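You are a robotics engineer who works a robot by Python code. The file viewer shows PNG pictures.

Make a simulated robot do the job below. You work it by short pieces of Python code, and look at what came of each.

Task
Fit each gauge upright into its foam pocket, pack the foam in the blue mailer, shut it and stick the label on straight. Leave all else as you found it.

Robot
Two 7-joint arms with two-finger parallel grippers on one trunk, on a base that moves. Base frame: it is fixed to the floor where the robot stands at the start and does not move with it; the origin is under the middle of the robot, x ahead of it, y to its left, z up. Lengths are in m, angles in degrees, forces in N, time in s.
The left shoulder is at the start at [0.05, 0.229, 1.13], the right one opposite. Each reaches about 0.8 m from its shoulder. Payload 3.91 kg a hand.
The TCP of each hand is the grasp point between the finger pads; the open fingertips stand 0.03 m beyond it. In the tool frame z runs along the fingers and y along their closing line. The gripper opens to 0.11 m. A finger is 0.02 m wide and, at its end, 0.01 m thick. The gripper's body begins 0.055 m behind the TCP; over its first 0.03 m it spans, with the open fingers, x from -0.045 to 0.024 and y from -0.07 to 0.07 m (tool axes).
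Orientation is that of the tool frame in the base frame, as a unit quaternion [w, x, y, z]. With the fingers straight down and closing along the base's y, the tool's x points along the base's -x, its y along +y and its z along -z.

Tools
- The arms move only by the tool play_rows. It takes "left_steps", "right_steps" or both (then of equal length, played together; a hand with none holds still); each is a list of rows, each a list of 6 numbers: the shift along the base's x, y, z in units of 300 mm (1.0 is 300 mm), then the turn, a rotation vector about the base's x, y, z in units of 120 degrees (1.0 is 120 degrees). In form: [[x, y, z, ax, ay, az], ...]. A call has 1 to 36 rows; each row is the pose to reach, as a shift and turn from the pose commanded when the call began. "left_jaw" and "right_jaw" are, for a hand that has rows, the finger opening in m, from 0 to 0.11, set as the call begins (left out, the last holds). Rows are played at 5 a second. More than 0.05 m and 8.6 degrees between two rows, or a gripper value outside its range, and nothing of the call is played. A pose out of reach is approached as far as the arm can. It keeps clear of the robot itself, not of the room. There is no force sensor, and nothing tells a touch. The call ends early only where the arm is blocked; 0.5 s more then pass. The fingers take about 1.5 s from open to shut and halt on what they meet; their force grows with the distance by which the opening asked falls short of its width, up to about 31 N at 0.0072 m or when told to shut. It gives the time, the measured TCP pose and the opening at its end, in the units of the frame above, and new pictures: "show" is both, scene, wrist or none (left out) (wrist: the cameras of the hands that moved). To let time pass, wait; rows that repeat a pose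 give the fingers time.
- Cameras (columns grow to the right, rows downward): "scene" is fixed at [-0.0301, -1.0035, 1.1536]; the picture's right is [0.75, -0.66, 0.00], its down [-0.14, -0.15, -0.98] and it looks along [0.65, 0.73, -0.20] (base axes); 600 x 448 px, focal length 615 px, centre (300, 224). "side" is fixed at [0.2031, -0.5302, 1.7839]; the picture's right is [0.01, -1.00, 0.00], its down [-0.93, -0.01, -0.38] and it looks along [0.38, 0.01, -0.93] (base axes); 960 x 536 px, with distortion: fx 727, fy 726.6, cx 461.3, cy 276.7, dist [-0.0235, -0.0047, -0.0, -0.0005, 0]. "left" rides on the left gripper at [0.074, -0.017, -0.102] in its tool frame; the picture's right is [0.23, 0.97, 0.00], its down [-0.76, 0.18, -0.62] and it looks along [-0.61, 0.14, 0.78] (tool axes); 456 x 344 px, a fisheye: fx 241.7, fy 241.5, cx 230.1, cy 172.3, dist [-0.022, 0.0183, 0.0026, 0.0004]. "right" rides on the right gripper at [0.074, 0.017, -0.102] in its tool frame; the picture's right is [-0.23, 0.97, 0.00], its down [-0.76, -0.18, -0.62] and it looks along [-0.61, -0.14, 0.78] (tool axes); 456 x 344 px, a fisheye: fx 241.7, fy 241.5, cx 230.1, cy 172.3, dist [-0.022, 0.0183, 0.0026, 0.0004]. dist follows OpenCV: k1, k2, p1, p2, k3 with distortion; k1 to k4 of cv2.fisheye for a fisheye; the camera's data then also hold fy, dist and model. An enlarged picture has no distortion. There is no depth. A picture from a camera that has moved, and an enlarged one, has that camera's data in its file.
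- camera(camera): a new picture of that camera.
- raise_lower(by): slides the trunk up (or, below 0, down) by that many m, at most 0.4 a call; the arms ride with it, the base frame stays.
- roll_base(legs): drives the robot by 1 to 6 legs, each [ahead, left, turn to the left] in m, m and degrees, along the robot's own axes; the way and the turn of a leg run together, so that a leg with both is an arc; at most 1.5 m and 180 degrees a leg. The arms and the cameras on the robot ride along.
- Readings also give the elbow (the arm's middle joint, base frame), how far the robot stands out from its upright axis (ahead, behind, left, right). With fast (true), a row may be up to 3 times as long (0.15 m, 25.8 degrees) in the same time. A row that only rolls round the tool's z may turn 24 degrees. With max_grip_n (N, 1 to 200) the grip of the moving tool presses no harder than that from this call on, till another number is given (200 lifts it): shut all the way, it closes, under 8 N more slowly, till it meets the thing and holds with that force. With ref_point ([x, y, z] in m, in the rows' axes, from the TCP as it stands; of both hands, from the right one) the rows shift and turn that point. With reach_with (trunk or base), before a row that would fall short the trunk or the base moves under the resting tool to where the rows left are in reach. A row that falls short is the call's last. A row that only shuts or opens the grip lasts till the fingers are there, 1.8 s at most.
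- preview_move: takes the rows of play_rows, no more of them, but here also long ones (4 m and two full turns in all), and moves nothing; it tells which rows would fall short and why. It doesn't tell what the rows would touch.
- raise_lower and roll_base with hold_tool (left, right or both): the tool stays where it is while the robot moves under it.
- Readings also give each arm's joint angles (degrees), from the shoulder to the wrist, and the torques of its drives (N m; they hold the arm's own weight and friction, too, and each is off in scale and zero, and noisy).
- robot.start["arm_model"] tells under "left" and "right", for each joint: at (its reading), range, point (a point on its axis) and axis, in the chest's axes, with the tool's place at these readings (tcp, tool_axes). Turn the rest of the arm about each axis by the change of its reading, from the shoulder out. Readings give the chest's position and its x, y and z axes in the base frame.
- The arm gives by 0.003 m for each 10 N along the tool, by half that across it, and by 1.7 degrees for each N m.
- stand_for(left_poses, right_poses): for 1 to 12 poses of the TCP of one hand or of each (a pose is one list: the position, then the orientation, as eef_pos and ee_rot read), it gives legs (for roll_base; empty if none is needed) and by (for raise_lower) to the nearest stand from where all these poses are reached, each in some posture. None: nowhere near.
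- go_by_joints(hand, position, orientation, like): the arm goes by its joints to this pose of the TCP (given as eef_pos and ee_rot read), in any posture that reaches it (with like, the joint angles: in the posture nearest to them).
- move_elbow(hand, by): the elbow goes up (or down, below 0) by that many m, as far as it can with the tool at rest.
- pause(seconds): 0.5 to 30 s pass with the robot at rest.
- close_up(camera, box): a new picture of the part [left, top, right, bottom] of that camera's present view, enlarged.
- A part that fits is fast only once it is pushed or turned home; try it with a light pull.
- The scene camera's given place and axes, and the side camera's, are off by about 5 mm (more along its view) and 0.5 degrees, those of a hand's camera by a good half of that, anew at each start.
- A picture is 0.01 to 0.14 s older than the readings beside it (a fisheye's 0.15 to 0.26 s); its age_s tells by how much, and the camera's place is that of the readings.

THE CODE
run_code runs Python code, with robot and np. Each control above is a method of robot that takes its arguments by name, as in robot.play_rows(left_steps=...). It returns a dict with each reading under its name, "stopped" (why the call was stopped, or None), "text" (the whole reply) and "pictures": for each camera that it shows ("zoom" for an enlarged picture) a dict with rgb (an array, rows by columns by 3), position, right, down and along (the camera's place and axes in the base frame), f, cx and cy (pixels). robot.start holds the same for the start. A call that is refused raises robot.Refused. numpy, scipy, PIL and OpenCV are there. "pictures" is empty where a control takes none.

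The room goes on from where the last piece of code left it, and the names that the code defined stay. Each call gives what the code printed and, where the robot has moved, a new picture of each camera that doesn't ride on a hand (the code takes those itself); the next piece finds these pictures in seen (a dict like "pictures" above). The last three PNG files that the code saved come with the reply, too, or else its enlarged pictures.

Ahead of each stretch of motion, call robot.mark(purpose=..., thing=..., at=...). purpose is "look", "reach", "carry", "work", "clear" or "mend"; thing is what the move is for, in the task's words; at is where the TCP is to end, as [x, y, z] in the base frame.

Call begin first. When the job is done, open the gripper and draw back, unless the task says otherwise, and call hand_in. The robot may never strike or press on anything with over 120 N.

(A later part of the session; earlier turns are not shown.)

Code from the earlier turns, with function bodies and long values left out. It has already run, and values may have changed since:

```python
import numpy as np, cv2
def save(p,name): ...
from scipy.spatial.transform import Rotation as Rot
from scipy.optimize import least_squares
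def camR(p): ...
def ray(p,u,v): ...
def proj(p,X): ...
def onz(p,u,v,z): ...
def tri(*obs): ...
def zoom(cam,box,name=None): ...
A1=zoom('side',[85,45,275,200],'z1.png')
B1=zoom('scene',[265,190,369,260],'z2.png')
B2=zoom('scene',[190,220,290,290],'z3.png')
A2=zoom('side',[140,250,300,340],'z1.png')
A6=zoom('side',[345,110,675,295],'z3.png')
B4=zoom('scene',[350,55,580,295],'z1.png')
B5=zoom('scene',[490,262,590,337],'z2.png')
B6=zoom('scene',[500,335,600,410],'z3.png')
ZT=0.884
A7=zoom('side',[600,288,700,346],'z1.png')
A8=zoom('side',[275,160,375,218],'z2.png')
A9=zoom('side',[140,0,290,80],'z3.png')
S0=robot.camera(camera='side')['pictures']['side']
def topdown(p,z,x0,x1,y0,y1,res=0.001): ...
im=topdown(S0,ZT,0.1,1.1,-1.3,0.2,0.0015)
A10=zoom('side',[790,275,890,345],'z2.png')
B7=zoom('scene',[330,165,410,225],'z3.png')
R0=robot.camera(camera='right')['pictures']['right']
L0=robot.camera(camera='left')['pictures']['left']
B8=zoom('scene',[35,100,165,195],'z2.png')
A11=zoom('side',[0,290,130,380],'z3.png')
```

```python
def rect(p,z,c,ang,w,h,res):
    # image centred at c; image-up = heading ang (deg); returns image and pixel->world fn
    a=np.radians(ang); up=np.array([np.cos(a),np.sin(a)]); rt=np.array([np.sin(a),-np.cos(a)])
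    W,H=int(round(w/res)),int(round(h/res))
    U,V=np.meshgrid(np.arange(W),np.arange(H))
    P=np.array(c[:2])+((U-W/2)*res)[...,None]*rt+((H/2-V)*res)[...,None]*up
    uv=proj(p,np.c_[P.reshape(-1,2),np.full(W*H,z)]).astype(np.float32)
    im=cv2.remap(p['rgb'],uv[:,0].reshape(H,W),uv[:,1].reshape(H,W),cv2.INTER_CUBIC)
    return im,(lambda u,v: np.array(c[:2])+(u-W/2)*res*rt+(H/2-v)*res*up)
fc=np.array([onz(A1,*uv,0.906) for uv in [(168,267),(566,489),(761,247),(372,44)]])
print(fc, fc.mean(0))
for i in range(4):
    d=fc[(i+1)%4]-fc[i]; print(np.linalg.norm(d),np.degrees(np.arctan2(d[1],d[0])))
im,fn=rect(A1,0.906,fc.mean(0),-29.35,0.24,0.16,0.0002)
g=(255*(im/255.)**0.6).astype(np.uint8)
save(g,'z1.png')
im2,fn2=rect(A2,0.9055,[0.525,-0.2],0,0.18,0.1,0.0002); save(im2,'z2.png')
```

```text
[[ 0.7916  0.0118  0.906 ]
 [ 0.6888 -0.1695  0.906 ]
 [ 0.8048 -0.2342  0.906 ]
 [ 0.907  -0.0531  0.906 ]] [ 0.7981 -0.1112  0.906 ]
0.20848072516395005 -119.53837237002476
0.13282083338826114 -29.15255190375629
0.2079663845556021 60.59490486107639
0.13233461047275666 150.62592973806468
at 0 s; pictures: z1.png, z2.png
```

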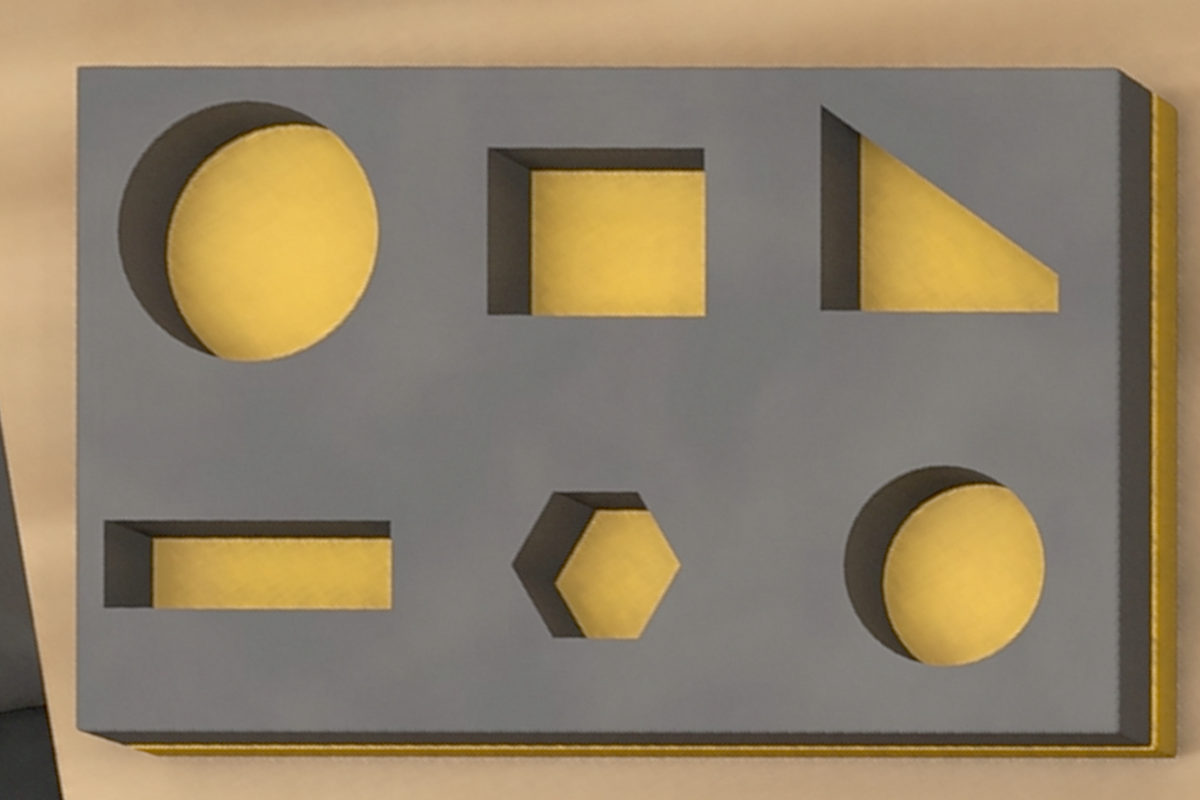

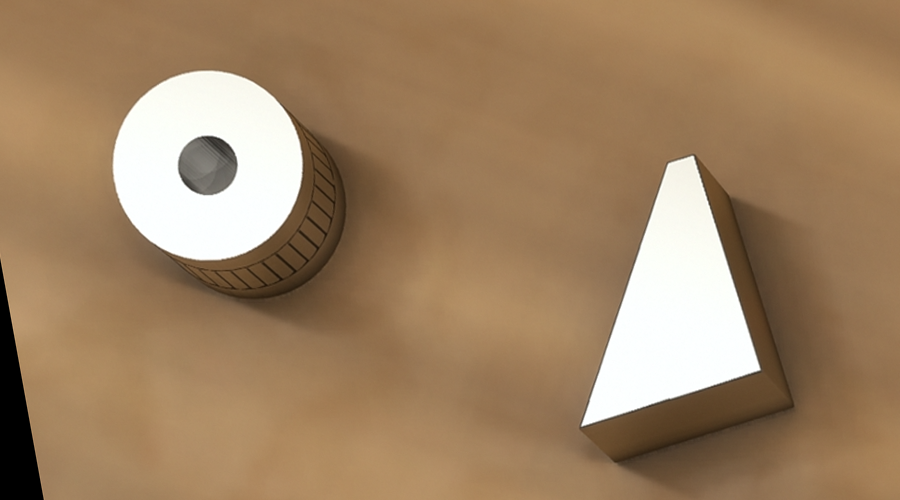

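```python
R_DOWN=Rot.from_quat([0,1,0,0])  # xyzw
def down(yaw): return Rot.from_euler('z',yaw,degrees=True)*R_DOWN
def q(R): x,y,z,w=R.as_quat(); return [float(w),float(x),float(y),float(z)]
def Rq(qq): return Rot.from_quat([qq[1],qq[2],qq[3],qq[0]])
def pose(p,R): return [float(a) for a in p]+q(R)
TH=np.radians(-19.6); EV=np.array([np.cos(TH),np.sin(TH),0]); EU=np.array([-np.sin(TH),np.cos(TH),0]); EZ=np.array([0,0,1.])
def W(v,u,z=0): return v*EV+u*EU+z*EZ
def VU(p): p=np.array(p,float); p=np.r_[p,0][:3]; return np.array([p@EV,p@EU,p[2]])
PR=zoom('right',[120,0,456,170],'z1.png')
PL=zoom('left',[0,0,456,100],'z2.png')
print({k:v for k,v in PR.items() if k!='rgb'})
print({k:v for k,v in PL.items() if k!='rgb'})
r=robot.stand_for(left_poses=[pose([0.86,-0.065,0.93],down(-29)),pose([0.54,-0.15,0.93],down(-20))])
print(r['text'])
r=robot.stand_for(right_poses=[pose([0.693,-0.633,0.93],down(-40)),pose([0.52,-1.02,0.93],down(-40))])
print(r['text'])
```

```text
{'position': array([ 0.1658, -0.3238,  1.2011]), 'right': array([ 0.2258,  0.9742, -0.0003]), 'down': array([ 0.7619, -0.1764,  0.6232]), 'along': array([ 0.6071, -0.141 , -0.782 ]), 'f': 165.3, 'cx': 101.3, 'cy': 354.3, 'age_s': 0.184}
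{'position': array([ 0.3369, -0.076 ,  1.1606]), 'right': array([-0.2294,  0.9733, -0.0006]), 'down': array([0.7598, 0.1795, 0.6249]), 'along': array([ 0.6084,  0.1429, -0.7808]), 'f': 106.3, 'cx': 227.8, 'cy': 227.8, 'age_s': 0.212}
legs: [[0.225, -0.15, 0.0], [0.0, 0.0, -30.0]]
by: 0.0
legs: [[0.15, -0.45, 0.0]]
by: 0.0
at 0 s; pictures: scene, side, z1.png, z2.png
```

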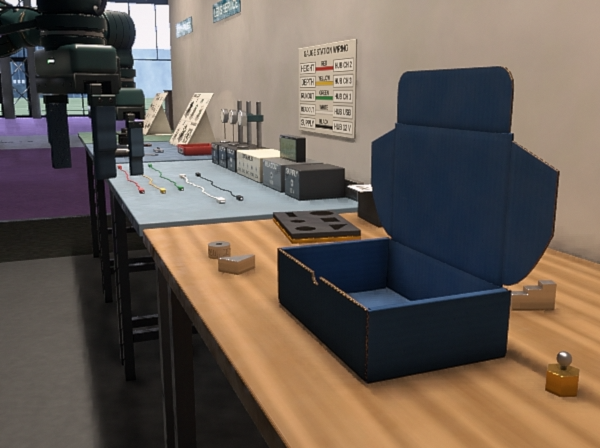

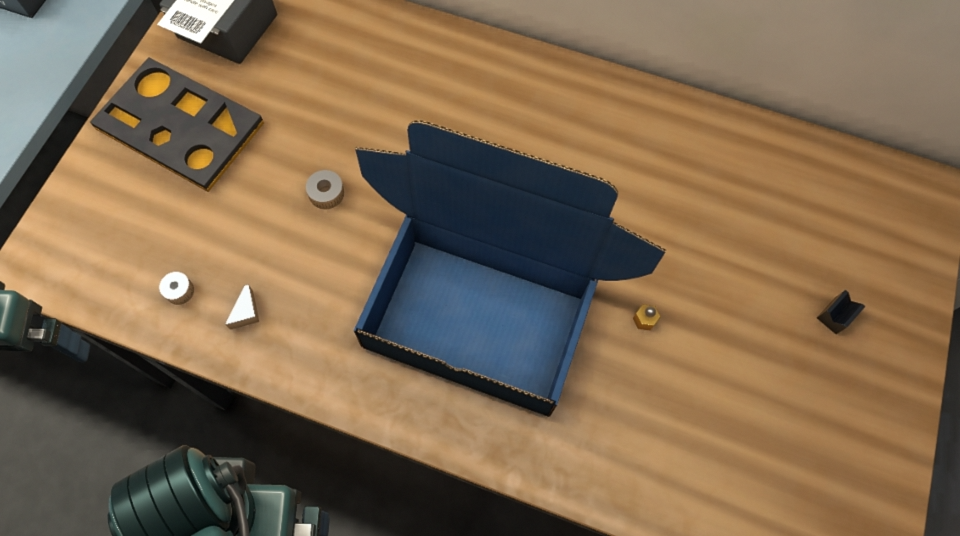

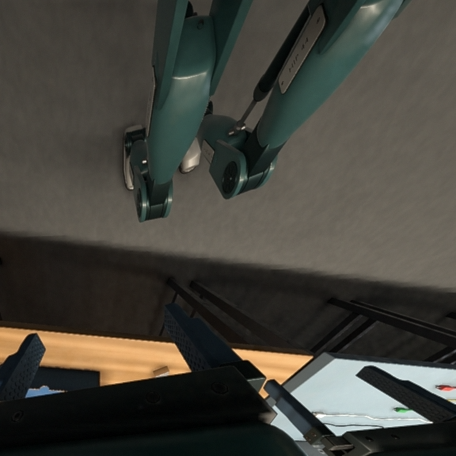

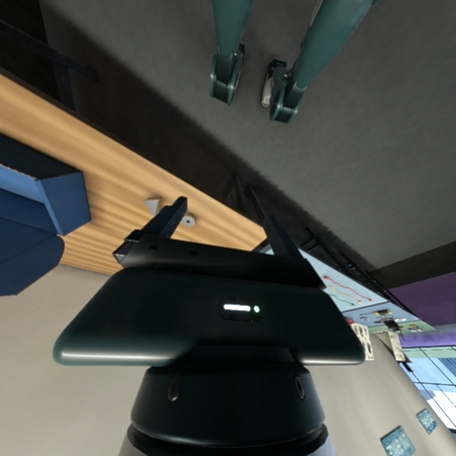

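```python
print('R knee',tri((PR,153,215),(PL,222,98)))
print('L knee',tri((PR,245,188),(PL,282,116)))
for uv in [(200,20),(195,100),(165,180)]:
    o,d=ray(PR,*uv); t=(-0.12-o[1])/d[1]; print('R thigh',o+t*d)
for uv in [(400,0),(330,80),(280,140)]:
    o,d=ray(PR,*uv); t=(0.12-o[1])/d[1]; print('L thigh',o+t*d)
for uv in [(190,170),(130,185)]: print('foot',onz(PR,*uv,0.03))
PR2=zoom('right',[250,0,456,60],'z1.png'); print({k:v for k,v in PR2.items() if k!='rgb'})
PL2=zoom('left',[0,0,150,344],'z2.png')
print('table corner',VU(onz(S0,0,262,ZT)))
# table underside / apron in the scene camera
SC=robot.camera(camera='scene')['pictures']['scene']
B9=zoom('scene',[100,200,330,448],'z3.png')
```

```text
R knee (array([ 0.1882, -0.1375,  0.4181]), [0.0013, 0.0013])
L knee (array([0.1854, 0.1459, 0.4519]), [0.0001, 0.0001])
R thigh [-0.0384 -0.12    0.6791]
R thigh [ 0.0353 -0.12    0.6813]
R thigh [ 0.1128 -0.12    0.5034]
L thigh [0.0285 0.12   0.7305]
L thigh [0.0638 0.12   0.6635]
L thigh [0.1127 0.12   0.5825]
foot [0.0697 0.1348 0.03  ]
foot [ 0.0553 -0.1516  0.03  ]
{'position': array([ 0.1658, -0.3238,  1.2011]), 'right': array([ 0.2258,  0.9742, -0.0003]), 'down': array([ 0.7619, -0.1764,  0.6232]), 'along': array([ 0.6071, -0.141 , -0.782 ]), 'f': 221.9, 'cx': -20.0, 'cy': 475.6, 'age_s': 0.184}
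table corner [0.5129 0.2911 0.884 ]
at 0 s; pictures: z1.png, z2.png, z3.png
```

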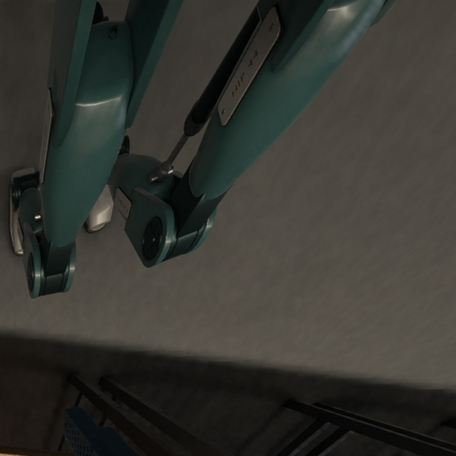

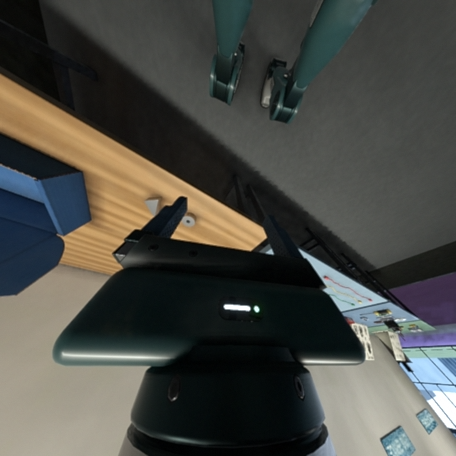

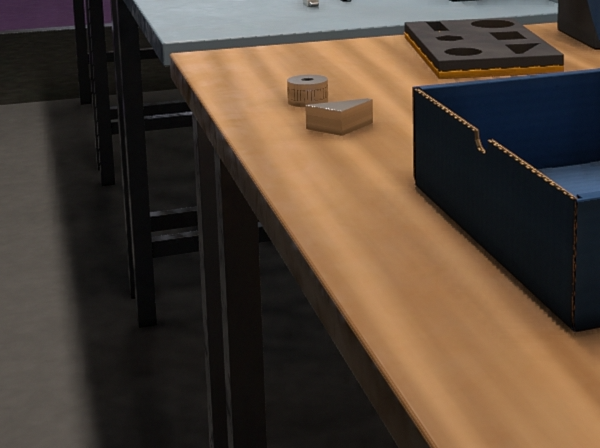

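```python
AM=robot.start['arm_model']
def fk(hand,qd):
    m=AM[hand]; R=np.eye(3); t=np.zeros(3); pts=[]; axs=[]
    for i in range(7):
        a=np.array(m['axis'][i]); a/=np.linalg.norm(a); p=np.array(m['point'][i])
        pts.append(R@p+t); axs.append(R@a)
        Ri=Rot.from_rotvec(a*np.radians(qd[i]-m['at'][i])).as_matrix()
        t=t+R@(p-Ri@p); R=R@Ri
    return R@np.array(m['tcp'])+t, R@np.array(m['tool_axes']).T, np.array(pts), np.array(axs)
def chestT(v,u,head,z):
    return W(v,u,z), Rot.from_euler('z',head,degrees=True).as_matrix()
def ik(hand,P,R,ch,q0,iters=80,w0=0.0,qref=None):
    c,Rc=ch; p=Rc.T@(np.array(P)-c); Rt=Rc.T@R.as_matrix()
    rg=np.array(AM[hand]['range']); qq=np.array(q0,float)
    for _ in range(iters):
        t,Rm,pts,axs=fk(hand,qq)
        e=np.r_[p-t,0.3*Rot.from_matrix(Rt@Rm.T).as_rotvec()]
        if np.linalg.norm(e)<2e-4: break
        J=np.vstack([np.cross(axs,t-pts).T,0.3*axs.T])
        free=np.ones(7)
        for _2 in range(2):
            Jf=J*free
            dq=Jf.T@np.linalg.solve(Jf@Jf.T+2e-4*np.eye(6),e)
            qn=qq+np.degrees(dq); bad=((qn<rg[:,0]+2)&(dq<0)&(qq<=rg[:,0]+2.01))|((qn>rg[:,1]-2)&(dq>0)&(qq>=rg[:,1]-2.01))
            if not bad.any(): break
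            free[bad]=0
        dq=np.degrees(dq); dq*=min(1,15/max(1e-9,np.abs(dq).max()))
        qq=np.clip(qq+dq,rg[:,0]+2,rg[:,1]-2)
    t,Rm,pts,axs=fk(hand,qq)
    e=np.r_[p-t,0.3*Rot.from_matrix(Rt@Rm.T).as_rotvec()]
    return qq,np.linalg.norm(e),pts@Rc.T+c
for h in ('left','right'):
    t,Rm,pts,axs=fk(h,AM[h]['at']); print(h,t,np.linalg.norm(pts[3]-pts[1]),np.linalg.norm(pts[5]-pts[3]))
    for e in (2,20,40,60):
        qq=list(AM[h]['at']); qq[3]=e; t,Rm,pts,axs=fk(h,qq); print(e,np.linalg.norm(pts[5]-pts[1]))
# V block
for z in (0.908,0.912,0.916):
    c=np.array([onz(A10,*uv,z) for uv in [(376,272),(532,402),(678,240),(520,112)]]); print(z,c[:,:2].round(4).tolist())
print([onz(A10,*uv,0.8825) for uv in [(295,328),(447,457),(436,175)]])
# step block
b0=onz(B5,130,291,0.8845); b1=onz(B5,386,289,0.8845); dirn=(b1-b0)/np.linalg.norm(b1-b0); nn=np.cross(dirn,EZ)
print(b0,b1,np.linalg.norm(b1-b0),np.degrees(np.arctan2(dirn[1],dirn[0])))
for uv in [(137,196),(224,194),(227,163),(315,161),(318,131),(400,130)]:
    o,d=ray(B5,*uv); X=o+d*((b0-o)@nn)/(d@nn); print(uv,(X-b0)@dirn,X[2]-0.8845)
print([onz(B5,*uv,0.9185) for uv in [(318,131),(400,130),(370,109),(289,110)]])
im,fn=rect(A8,0.907,[0.68,-0.335],0,0.08,0.08,0.0002); save(im,'z1.png')
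```

```text
left [ 0.4127 -0.0589 -0.0725] 0.31066007146075275 0.3006116764199288
2 0.6105648732082686
20 0.6076465951755616
40 0.5868762306940641
60 0.5482796590034946
right [ 0.2392 -0.341  -0.0317] 0.31068455062973444 0.3007134848988319
2 0.6106952564736305
20 0.6077624738558656
40 0.586972588746935
60 0.5483534803057522
0.908 [[0.5174, -0.9957], [0.4949, -1.0175], [0.5238, -1.0474], [0.5466, -1.0252]]
0.912 [[0.516, -0.9935], [0.4935, -1.0153], [0.5224, -1.0451], [0.545, -1.0229]]
0.916 [[0.5146, -0.9914], [0.4922, -1.0131], [0.5209, -1.0427], [0.5434, -1.0207]]
[array([ 0.5162, -0.9935,  0.8825]), array([ 0.4933, -1.0154,  0.8825]), array([ 0.5446, -1.0228,  0.8825])]
[ 0.6653 -0.6225  0.8845] [ 0.7075 -0.658   0.8845] 0.055180921155772014 -40.096285465791524
(137, 196) -8.573550310138556e-06 0.021236636807019926
(224, 194) 0.018598753729279983 0.02154158923475702
(227, 163) 0.01871552212279782 0.028421981643212968
(315, 161) 0.037520182818192166 0.0287281720528042
(318, 131) 0.037620778641558 0.03536537126809325
(400, 130) 0.0551446243128967 0.035462293289747926
[array([ 0.6983, -0.6446,  0.9185]), array([ 0.7121, -0.6559,  0.9185]), array([ 0.7219, -0.6442,  0.9185]), array([ 0.708 , -0.633 ,  0.9185])]
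at 0 s; pictures: z1.png
```

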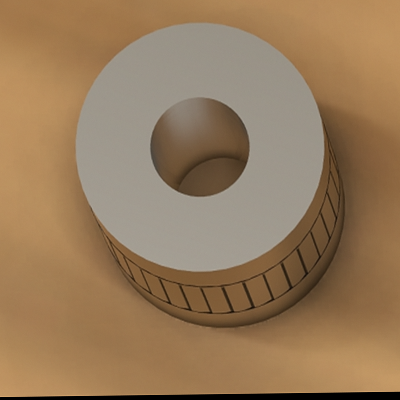

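```python
B10=zoom('scene',[0,0,240,180],'z1.png')
A12=zoom('side',[90,420,350,536],'z2.png')
def gam(p,g=0.5): return (255*((p['rgb'] if isinstance(p,dict) else p)/255.)**g).astype(np.uint8)
st=robot.start
def toolpts(P,R,pts): return np.array(P)+R.apply(np.array(pts,float))
def drawpts(im,p,X,col=(255,0,0),s=1):
    for u,v in proj(p,X): 
        if abs(u)<1e4 and abs(v)<1e4: cv2.circle(im,(int(round(u*s)),int(round(v*s))),2,col,-1)
def drawpoly(im,p,X,col=(255,0,0),s=1,closed=True):
    uv=proj(p,X)*s+(s-1)/2
    if np.abs(uv).max()<2e4: cv2.polylines(im,[np.round(uv*16).astype(np.int32)],closed,col,1,cv2.LINE_AA,4)
def tipquad(w,sg,z=0.03): return [[-0.01,sg*w/2,z],[0.01,sg*w/2,z],[0.01,sg*(w/2+0.01),z],[-0.01,sg*(w/2+0.01),z]]
def overlay_hand(im,p,P,R,w,s=1):
    for sg in (1,-1): drawpoly(im,p,toolpts(P,R,tipquad(w,sg)),(255,0,0),s)
    for z in (-0.055,-0.085): drawpoly(im,p,toolpts(P,R,[[-0.045,-0.07,z],[0.024,-0.07,z],[0.024,0.07,z],[-0.045,0.07,z]]),(0,255,0),s)
im=cv2.resize(gam(B10),None,fx=2,fy=2,interpolation=cv2.INTER_CUBIC)
for h in ('left','right'): overlay_hand(im,B10,st[h+'_eef_pos'],Rq(st[h+'_ee_rot']),0.11,2)
t,Rm,pts,axs=fk('right',AM['right']['at']); drawpts(im,B10,pts+[0,0,1.13],(255,255,0),2)
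drawpts(im,B10,[R0['position']],(255,0,255),2)
save(im,'z1.png')
im=gam(A12); drawpts(im,A12,pts+[0,0,1.13],(255,255,0)); overlay_hand(im,A12,st['right_eef_pos'],Rq(st['right_ee_rot']),0.11); save(im,'z2.png')
im=gam(A11); overlay_hand(im,A11,st['left_eef_pos'],Rq(st['left_ee_rot']),0.11); save(im,'z3.png')
print(B10['f'],A12['f'])
```

```text
1531.7 2650.5
at 0 s; pictures: z1.png, z2.png, z3.png
```

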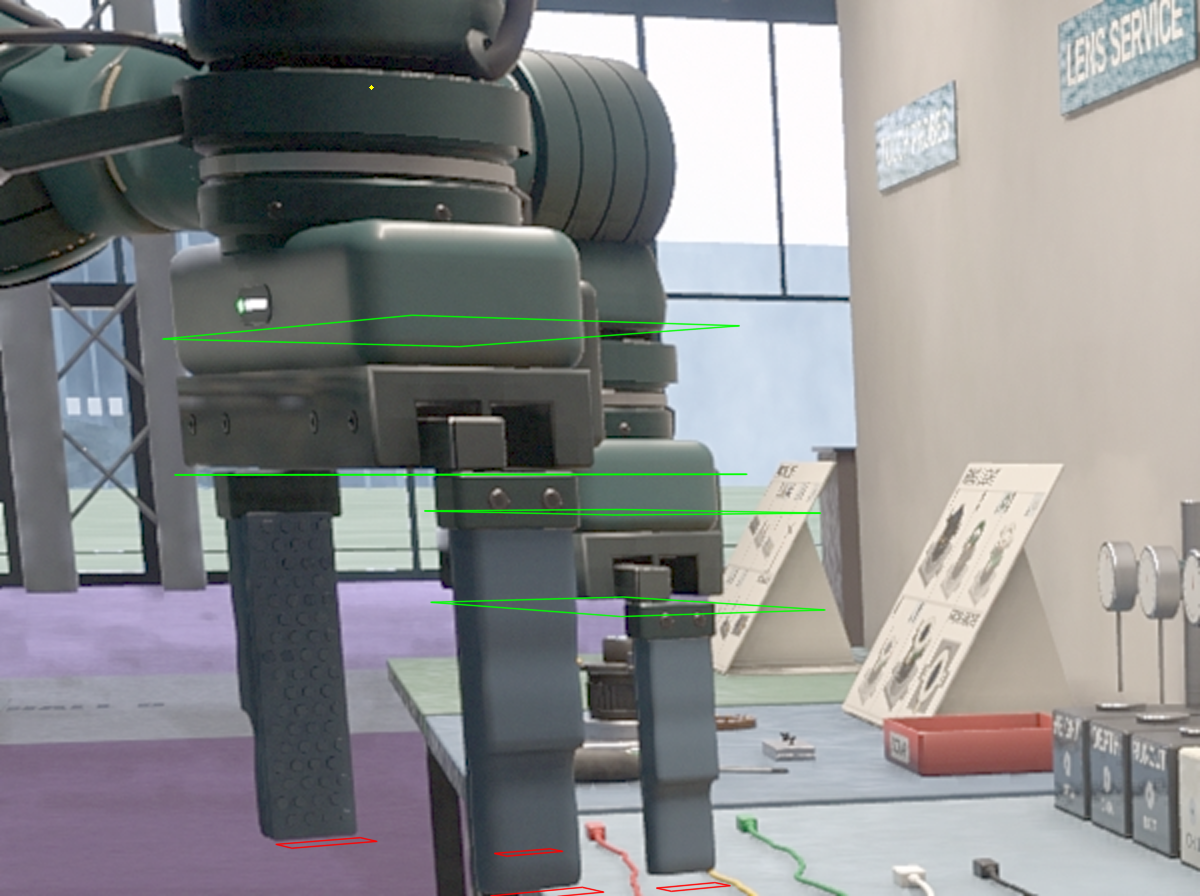

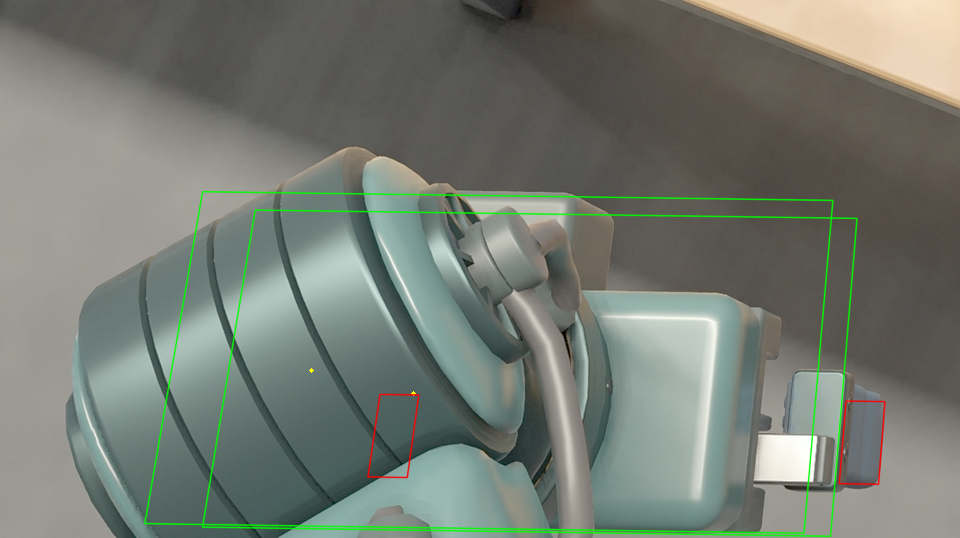

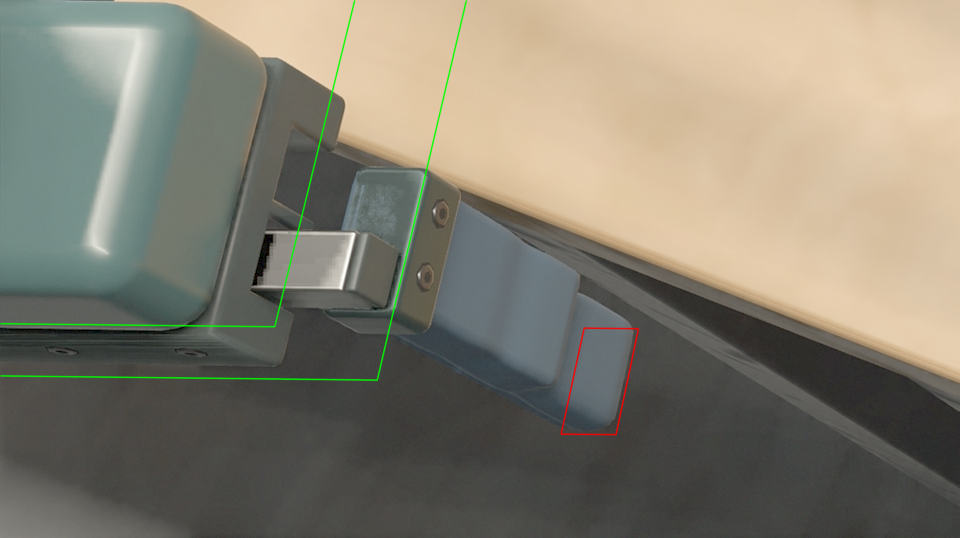

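```python
def zoom_at(cam,X,half,p0=None,name=None):
    p0=p0 or robot.camera(camera=cam)['pictures'][cam]
    u,v=proj(p0,X)[0]; H,Wd=p0['rgb'].shape[:2]
    hw=half*Wd/H
    box=[max(0,u-hw),max(0,v-half),min(Wd,u+hw),min(H,v+half)]
    return zoom(cam,box,name)
def up2(im,s=2): return cv2.resize(im,None,fx=s,fy=s,interpolation=cv2.INTER_CUBIC)
CAL={}
ims=[]
for h,p0 in (('left',L0),('right',R0)):
    P=np.array(st[h+'_eef_pos']); R=Rq(st[h+'_ee_rot']); row=[]
    for sg in (-1,1):
        p=zoom_at(h,toolpts(P,R,[[0,sg*0.058,0.025]])[0],26,p0); CAL[h,sg]=p
        im=up2(gam(p)); overlay_hand(im,p,P,R,0.11,2); row.append(im); print(h,sg,p['rgb'].shape,p['f'])
    hh=max(i.shape[0] for i in row)
    save(np.hstack([np.pad(i,((0,hh-i.shape[0]),(0,0),(0,0))) for i in row]),'z1.png' if h=='left' else 'z2.png')
LW=zoom('left',[0,70,170,185]); save(up2(LW['rgb']),'z3.png')
```

```text
left -1 (456, 456, 3) 1268.1
left 1 (456, 456, 3) 1382.7
right -1 (456, 456, 3) 1360.3
right 1 (456, 456, 3) 1266.2
at 0 s; pictures: z1.png, z2.png, z3.png
```

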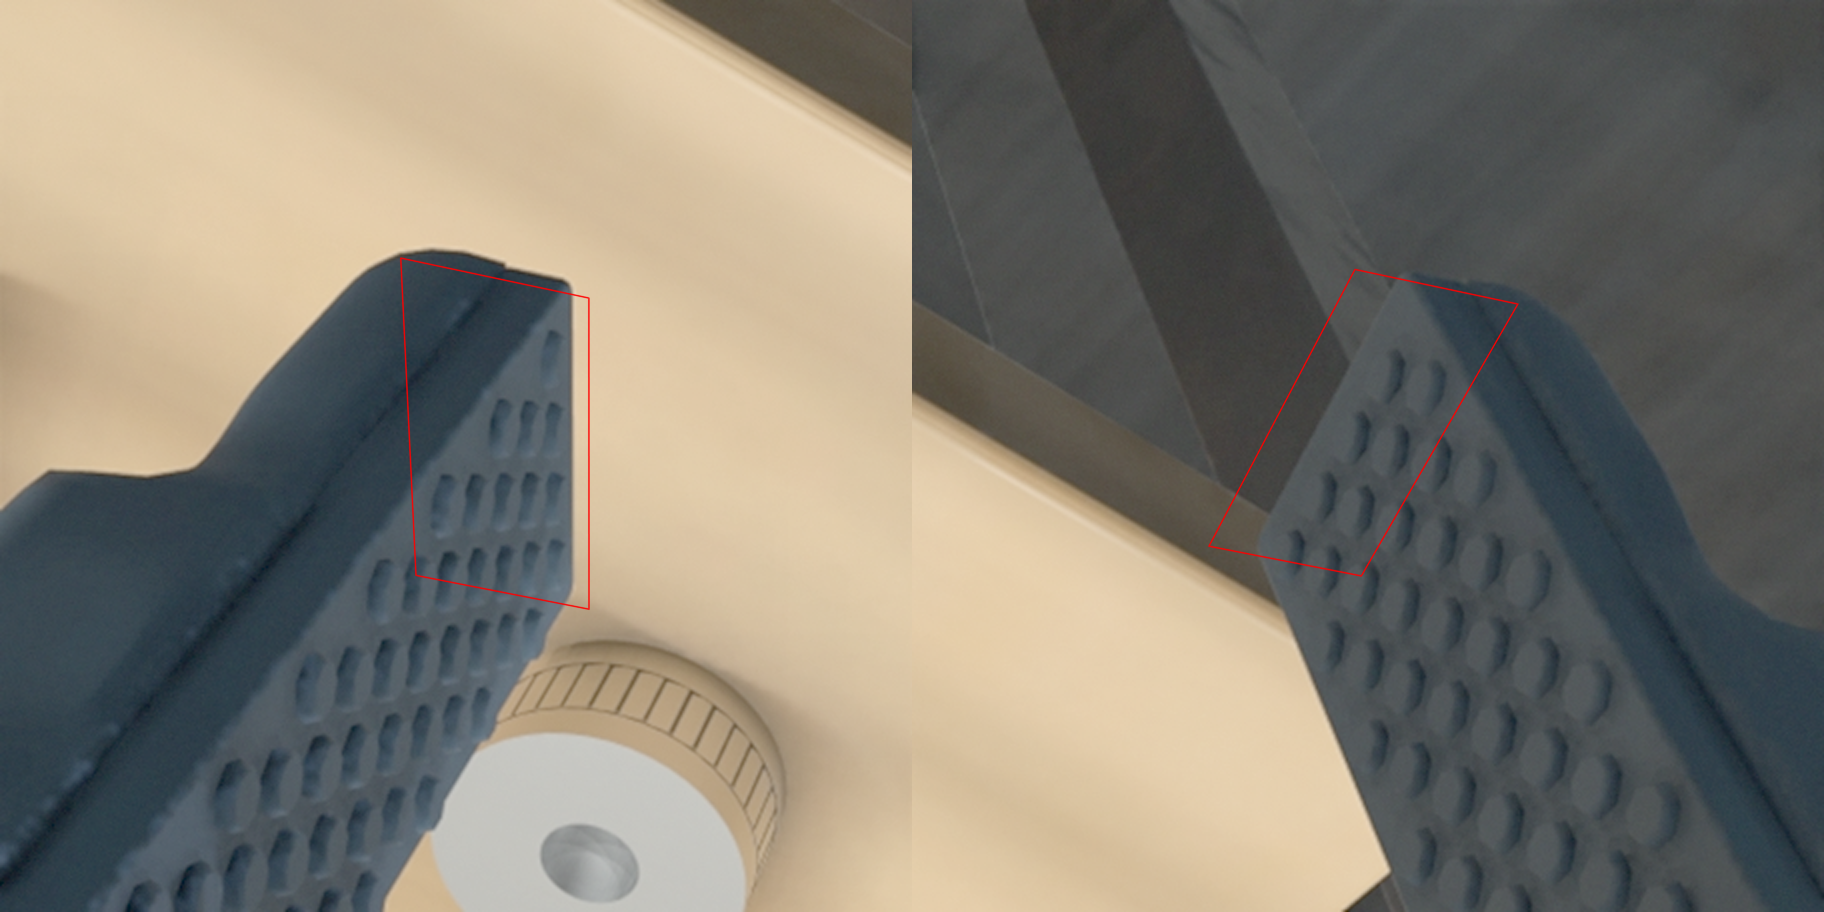

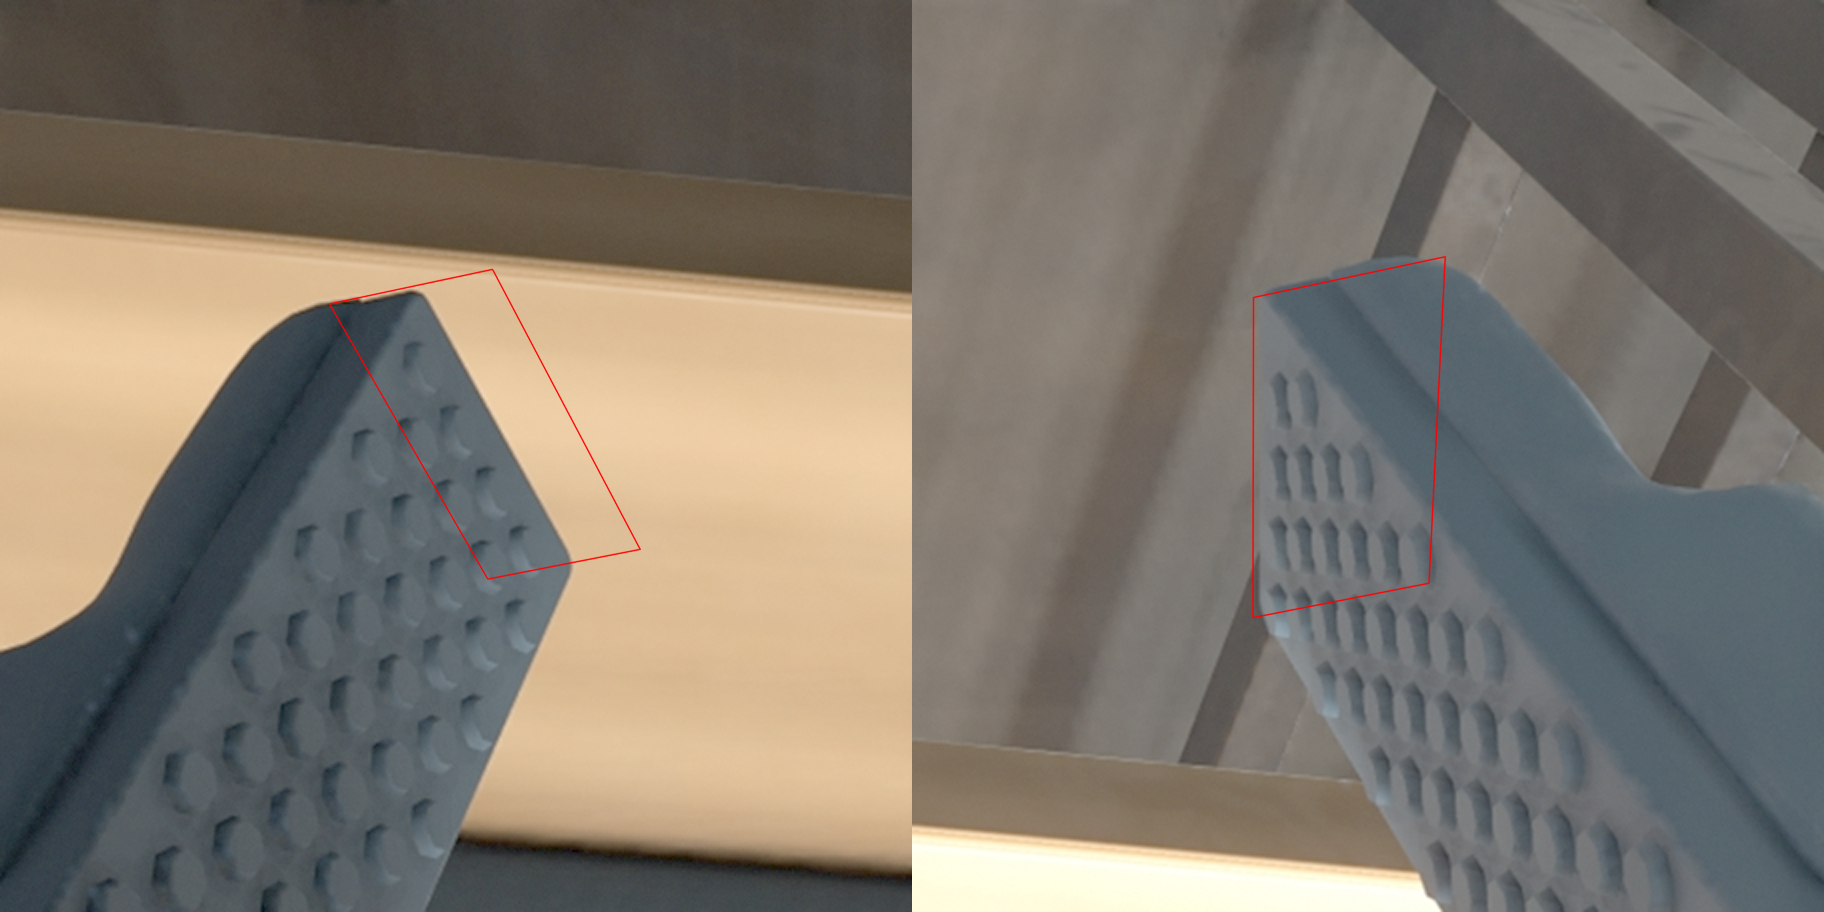

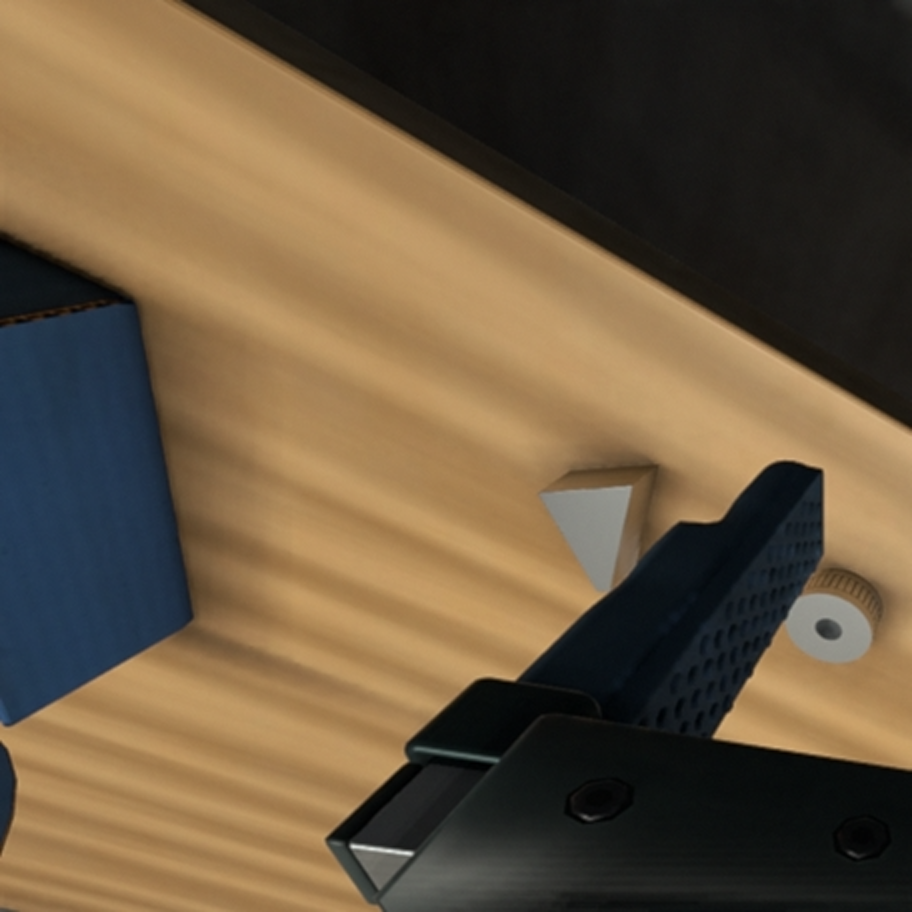

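```python
RW=zoom('right',[205,165,335,235]); save(up2(gam(RW,0.7)),'z1.png')
RV=zoom_at('right',[0.52,-1.02,0.9],14,R0); save(up2(gam(RV,0.6)),'z2.png')
print(RW['f'],RV['f'])
```

```text
780.4 1206.4
at 0 s; pictures: z1.png, z2.png
```

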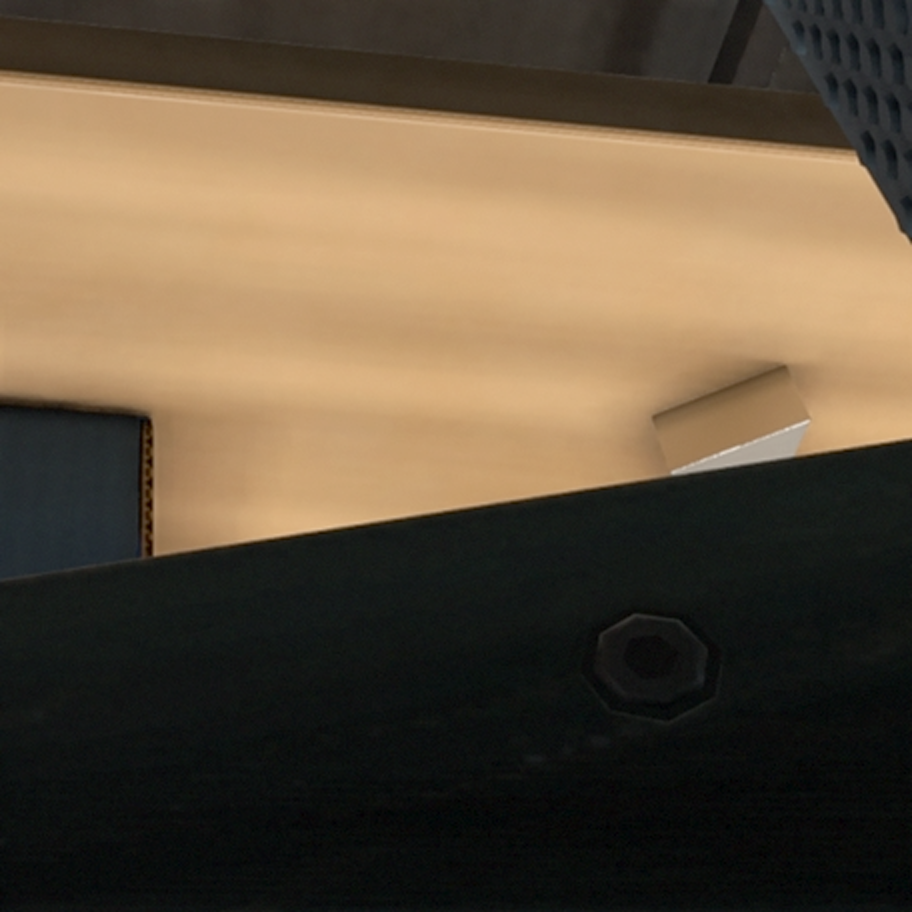

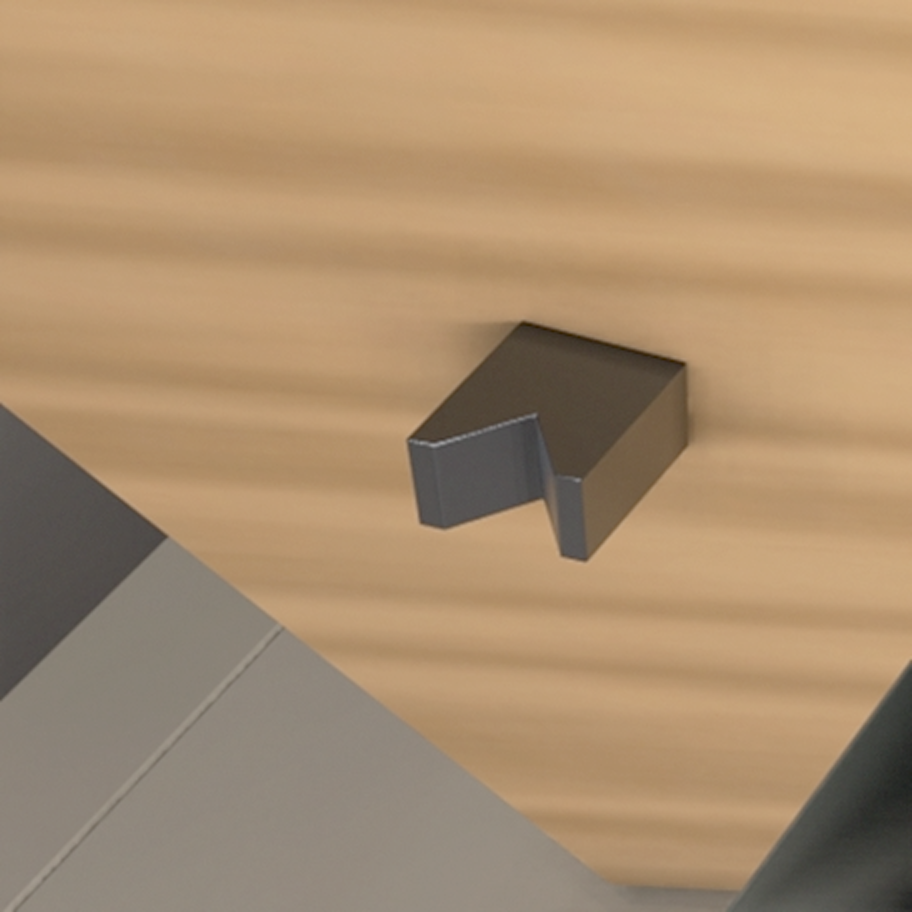

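```python
class BA:
    def __init__(s): s.par={}; s.prior={}; s.res=[]
    def add(s,n,v,sig=None):
        if n not in s.par:
            s.par[n]=np.array(v,float).ravel().copy()
            if sig is not None: s.prior[n]=(s.par[n].copy(),np.broadcast_to(np.array(sig,float),s.par[n].shape))
    def solve(s,verbose=True):
        names=list(s.par); sz=[len(s.par[n]) for n in names]; off=np.r_[0,np.cumsum(sz)]
        def un(x): return {n:x[off[i]:off[i+1]] for i,n in enumerate(names)}
        def f(x):
            P=un(x); P['_c']={}
            return np.concatenate([np.ravel(r(P)) for _,r in s.res]+[(P[n]-m)/g for n,(m,g) in s.prior.items()])
        sol=least_squares(f,np.concatenate([s.par[n] for n in names]),x_scale=1e-3,loss='soft_l1',f_scale=2.0)
        s.par=un(sol.x); C=np.linalg.pinv(sol.jac.T@sol.jac); s.sd=un(np.sqrt(np.diag(C)))
        P=dict(s.par); P['_c']={}
        if verbose:
            print('cost',sol.cost,len(sol.fun),len(sol.x))
            for n,r in s.res:
                e=np.ravel(r(P))
                if np.abs(e).max()>2.2: print('  big',n,e.round(1))
MOUNT0={}
for h,p0 in (('left',L0),('right',R0)):
    R=Rq(st[h+'_ee_rot']); M=R.inv().as_matrix()@camR(p0).T
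    print(h,M.T.round(4),R.inv().apply(p0['position']-np.array(st[h+'_eef_pos'])))
    MOUNT0[h]=(np.array([0.074,-0.017 if h=='left' else 0.017,-0.102]),Rot.from_matrix(M))
FIX0={'side':(np.array(S0['position']),Rot.from_matrix(camR(S0).T)),'scene':(np.array(SC['position']),Rot.from_matrix(camR(SC).T))}
ba=BA(); D=np.radians
for c in FIX0: ba.add(c,np.zeros(6),[.005,.005,.008,D(.4),D(.4),D(.4)])
for h in MOUNT0: ba.add('m_'+h,np.zeros(6),[.003]*3+[D(.25)]*3)
HP={}
def addhand(key,h,r):
    HP[key]=(h,np.array(r[h+'_eef_pos']),Rq(r[h+'_ee_rot'])); ba.add('h_'+key,np.zeros(6),[.0008]*3+[D(.1)]*3)
def handpose(P,key):
    h,p,R=HP[key]; d=P['h_'+key]; return p+d[:3],Rot.from_rotvec(d[3:])*R
def mount(P,h):
    p,R=MOUNT0[h]; d=P['m_'+h]; return p+d[:3],R*Rot.from_rotvec(d[3:])
def campose(P,key):
    c=P.get('_c',{})
    if key in c: return c[key]
    if key in FIX0:
        p,R=FIX0[key]; d=P[key]; R=R*Rot.from_rotvec(d[3:]); p=p+FIX0[key][1].apply(d[:3])
    else:
        hp,hR=handpose(P,key); mp,mR=mount(P,HP[key][0]); p=hp+hR.apply(mp); R=hR*mR
    c[key]=(p,R.as_matrix()); return c[key]
def obs(name,key,pic,uv,Xf,sig=1.5):
    def r(P):
        p,M=campose(P,key); c=(Xf(P)-p)@M
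        return (np.array([pic['f']*c[0]/c[2]+pic['cx'],pic['f']*c[1]/c[2]+pic['cy']])-uv)/sig
    ba.res.append((name+'@'+key,r))
def h2(u,v): return np.array([(u-0.5)/2,(v-0.5)/2])
addhand('L0','left',st); addhand('R0','right',st)
ba.add('ZT',[0.884]); ba.add('pad',[0.0008,0.030,0.0098],[0.0005,0.0005,0.0004])
def tipX(key,sx,sy,w,outer=False):
    def f(P):
        p,R=handpose(P,key); d,z,hw=P['pad']
        return p+R.apply([sx*(0.0095 if outer else hw),sy*(w/2+(0.0095 if outer else d)),z-(0.0005 if outer else 0)])
    return f
for key,h,sg,a,b in [('L0','left',-1,(572,282),(573,593)),('L0','left',1,(493,271),(346,546)),('R0','right',-1,(421,290),(573,568)),('R0','right',1,(350,292),(348,614))]:
    obs('tip',key,CAL[h,sg],h2(*a),tipX(key,1,sg,0.11),1.5); obs('tip',key,CAL[h,sg],h2(*b),tipX(key,-1,sg,0.11),1.5)
obs('tipR+','scene',B8,(89,323),tipX('R0',1,1,0.11),2); obs('tipR+','scene',B8,(170,318),tipX('R0',-1,1,0.11),2)
obs('tipR-','scene',B8,(290,372),tipX('R0',1,-1,0.11,True),3); obs('tipR-','scene',B8,(378,367),tipX('R0',-1,-1,0.11,True),3)
obs('tipL-','scene',B8,(445,355),tipX('L0',1,-1,0.11,True),2.5); obs('tipL-','scene',B8,(502,352),tipX('L0',-1,-1,0.11,True),2.5)
obs('tipL-','side',A11,(634,324),tipX('L0',-1,-1,0.11,True),3); obs('tipL-','side',A11,(615,426),tipX('L0',1,-1,0.11,True),3)
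obs('tipR-','side',A12,(884,398),tipX('R0',-1,-1,0.11,True),3); obs('tipR-','side',A12,(878,484),tipX('R0',1,-1,0.11,True),3)
def body(n,x,y,ang): ba.add(n,[x,y,D(ang)])
def on(n,lx,ly,lz):
    def f(P):
        x,y,a=P[n]; g=lambda t: t(P) if callable(t) else t
        X,Y=g(lx),g(ly)
        return np.array([x+np.cos(a)*X-np.sin(a)*Y,y+np.sin(a)*X+np.cos(a)*Y,P['ZT'][0]+g(lz)])
    return f
def dim(n,i,k=1.0): return lambda P: k*P[n][i]
# foam: x = forward (short side), y = left (long side)
body('foam',0.798,-0.111,-29.35); ba.add('foam_d',[0.1325,0.208,0.020])
for (sx,sy),a,b in [((-1,1),(168,267),(46,150)),((-1,-1),(566,489),(155,274)),((1,-1),(761,247),(555,254)),((1,1),(372,44),None)]:
    X=on('foam',dim('foam_d',0,sx/2),dim('foam_d',1,sy/2),dim('foam_d',2)); obs('foam','side',A1,a,X,1)
    if b: obs('foam','scene',B1,b,X,1)
X=on('foam',dim('foam_d',0,-.5),dim('foam_d',1,-.5),0); obs('foamb','side',A1,(581,510),X,1.5); obs('foamb','scene',B1,(155,332),X,1)
X=on('foam',dim('foam_d',0,.5),dim('foam_d',1,-.5),0); obs('foamb','side',A1,(772,270),X,1.5)
X=on('foam',dim('foam_d',0,-.5),dim('foam_d',1,.5),0); obs('foamb','scene',B1,(46,201),X,1.5)
# wedge: origin at right angle, x along long leg, y along the short
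body('wedge',0.4998,-0.2615,16.9); ba.add('wedge_d',[0.045,0.038,0.021,0.0056])
Wd=lambda i,k=1: dim('wedge_d',i,k)
for X,os in [(on('wedge',0,0,Wd(2)),[('side',A2,(689,395),1),('scene',B2,(289,264),1),('L0',LW,h2(541,494),.7),('R0',RW,h2(671,473),1)]),
             (on('wedge',0,Wd(1),Wd(2)),[('side',A2,(513,443),1),('scene',B2,(169,243),1),('L0',LW,h2(631,486),.7),('R0',RW,h2(810,420),1)]),
             (on('wedge',Wd(0),0,Wd(2)),[('side',A2,(652,207),1),('scene',B2,(391,223),1)]),
             (on('wedge',Wd(0),Wd(3),Wd(2)),[('side',A2,(626,213),1)]),
             (on('wedge',0,0,0),[('side',A2,(715,427),1.5),('scene',B2,(289,344),1.5),('R0',RW,h2(652,416),1)]),
             (on('wedge',0,Wd(1),0),[('side',A2,(542,474),1.5),('scene',B2,(170,323),1.5),('L0',LW,h2(657,466),.7),('R0',RW,h2(786,365),1)])]:
    for k,p,uv,sg in os: obs('wedge',k,p,uv,X,sg)
def pt(n,X0,os):
    ba.add(n,X0)
    for k,p,uv,sg in os: obs(n,k,p,uv,lambda P:P[n],sg)
pt('ringS',[0.54,-0.151,0.9067],[('side',A2,(205,211),1),('scene',B2,(174,157.5),1),('L0',CAL['left',-1],h2(590,863),1)])
pt('ball',[0.51,-0.765,0.913],[('side',A7,(483,221),1),('scene',B6,(387,142),1)])
pt('lab1',[0.918,-0.0845,0.962],[('side',A9,(111,168),1),('scene',B7,(131,156),1.5)])
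pt('lab2',[0.886,-0.152,0.962],[('side',A9,(392,289),1),('scene',B7,(226,197),1.5)])
pt('wingR',[0.517,-0.74,1.086],[('side',A6,(931,411),2),('scene',B4,(523,217),1.5)])
pt('wingL',[0.637,-0.405,1.087],[('side',A6,(31,112),2),('scene',B4,(174,163),1.5)])
# hex
body('hex',0.51,-0.765,84); ba.add('hex_d',[0.0156,0.02])
hx=lambda k,top: on('hex',dim('hex_d',0,np.cos(D(60*k))),dim('hex_d',0,np.sin(D(60*k))),dim('hex_d',1) if top else 0)
for k,a,b in [(0,(351,234),(290,173)),(1,(402,331),(284,210)),(2,(514,346),(375,249)),(3,(575,263),(475,245)),(4,(524,165),(478,206)),(5,(412,150),None)]:
    obs('hex','side',A7,a,hx(k,1),1.2)
    if b: obs('hex','scene',B6,b,hx(k,1),1.5)
for k,a,b in [(0,(317,281),None),(1,(368,379),(271,330)),(2,(480,393),(363,370)),(3,None,(463,368))]:
    if a: obs('hexb','side',A7,a,hx(k,0),1.5)
    if b: obs('hexb','scene',B6,b,hx(k,0),1.5)
# V block: x along its length
body('V',0.519,-1.019,-46); ba.add('V_d',[0.0415,0.0315,0.03])
vb=lambda sx,sy,top: on('V',dim('V_d',0,sx/2),dim('V_d',1,sy/2),dim('V_d',2) if top else 0)
for s_,a,b in [((-1,1,1),(376,272),(583,478)),((-1,-1,1),(532,402),(408,439)),((1,-1,1),(678,240),(419,524)),((1,1,1),(520,112),(587,561)),((-1,1,0),(295,328),(686,364)),((-1,-1,0),(447,457),(523,322))]:
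    obs('V','side',A10,a,vb(*s_),1.2); obs('V','R0',RV,h2(*b),vb(*s_),1)
# step block
body('step',0.692,-0.634,-40); ba.add('step_d',[0.0552,0.0152,0.0354],[0.0005,0.0003,0.002])
sb=lambda sx,sy,k: on('step',dim('step_d',0,sx),dim('step_d',1,sy/2),dim('step_d',2,k))
for s_,b in [((-.5,-1,0),(130,291)),((.5,-1,0),(386,289)),((.5,-1,1),(400,130)),((.5,1,1),(370,109))]:
    obs('step','scene',B5,b,sb(*s_),1.2)
ba.solve()
for n in ba.par: print(n,ba.par[n],ba.sd[n])
```

```text
left [[ 0.2275  0.9738  0.0006]
 [-0.7602  0.178  -0.6249]
 [-0.6087  0.1417  0.7808]] [ 0.0769 -0.0168 -0.1038]
right [[-0.2258  0.9742  0.0008]
 [-0.7631 -0.1764 -0.6217]
 [-0.6055 -0.141   0.7832]] [ 0.0736  0.017  -0.1026]
cost 34.64292556894784 228 88
  big tipR-@side [0.1 2.3]
side [-0.0017  0.0009  0.0023  0.0015 -0.0001 -0.0039] [0.0019 0.002  0.0025 0.0022 0.0022 0.0018]
scene [ 0.0038 -0.0036  0.0035 -0.0071 -0.0013  0.0012] [0.0019 0.001  0.0029 0.0008 0.0019 0.0012]
m_left [ 0.001  -0.0007 -0.      0.0007  0.0009 -0.0009] [0.0005 0.0006 0.0008 0.0028 0.0032 0.0014]
m_right [-0.002   0.0021  0.0027 -0.0018 -0.0036  0.0036] [0.0004 0.0004 0.0008 0.0023 0.0021 0.0012]
h_L0 [-0.0002  0.      0.0002  0.0003  0.0001 -0.0002] [0.0007 0.0007 0.0006 0.0017 0.0017 0.0016]
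h_R0 [ 0.0001 -0.     -0.0003 -0.0002 -0.0002 -0.0007] [0.0007 0.0007 0.0006 0.0015 0.0016 0.0016]
ZT [0.8803] [0.0011]
pad [0.0011 0.03   0.0098] [0.0003 0.0005 0.0001]
foam [ 0.8012 -0.1063 -0.5098] [0.0018 0.0012 0.0023]
foam_d [0.1332 0.209  0.019 ] [0.0005 0.0008 0.0003]
wedge [ 0.5019 -0.2603  0.3071] [0.0009 0.0008 0.0043]
wedge_d [0.0454 0.0382 0.0214 0.0057] [0.0003 0.0002 0.0003 0.0003]
ringS [ 0.5423 -0.1492  0.9019] [0.001  0.0008 0.0011]
ball [ 0.513  -0.7644  0.9118] [0.0013 0.002  0.0011]
lab1 [ 0.9245 -0.0789  0.9546] [0.0023 0.0015 0.0013]
lab2 [ 0.8917 -0.1477  0.9544] [0.0021 0.0013 0.0013]
wingR [ 0.5196 -0.7396  1.0843] [0.0016 0.0019 0.0012]
wingL [ 0.6399 -0.4035  1.0837] [0.0017 0.0012 0.0015]
hex [ 0.513  -0.7643  1.4456] [0.0013 0.002  0.0042]
hex_d [0.0156 0.0203] [0.0001 0.0002]
V [ 0.5228 -1.0181 -0.7953] [0.0017 0.003  0.0037]
V_d [0.0415 0.0316 0.0292] [0.0003 0.0002 0.0003]
step [ 0.6983 -0.6325 -0.7021] [0.0018 0.0018 0.0124]
step_d [0.0553 0.0152 0.0356] [0.0004 0.0003 0.0003]
at 0 s; pictures: none, as the robot has not moved
```

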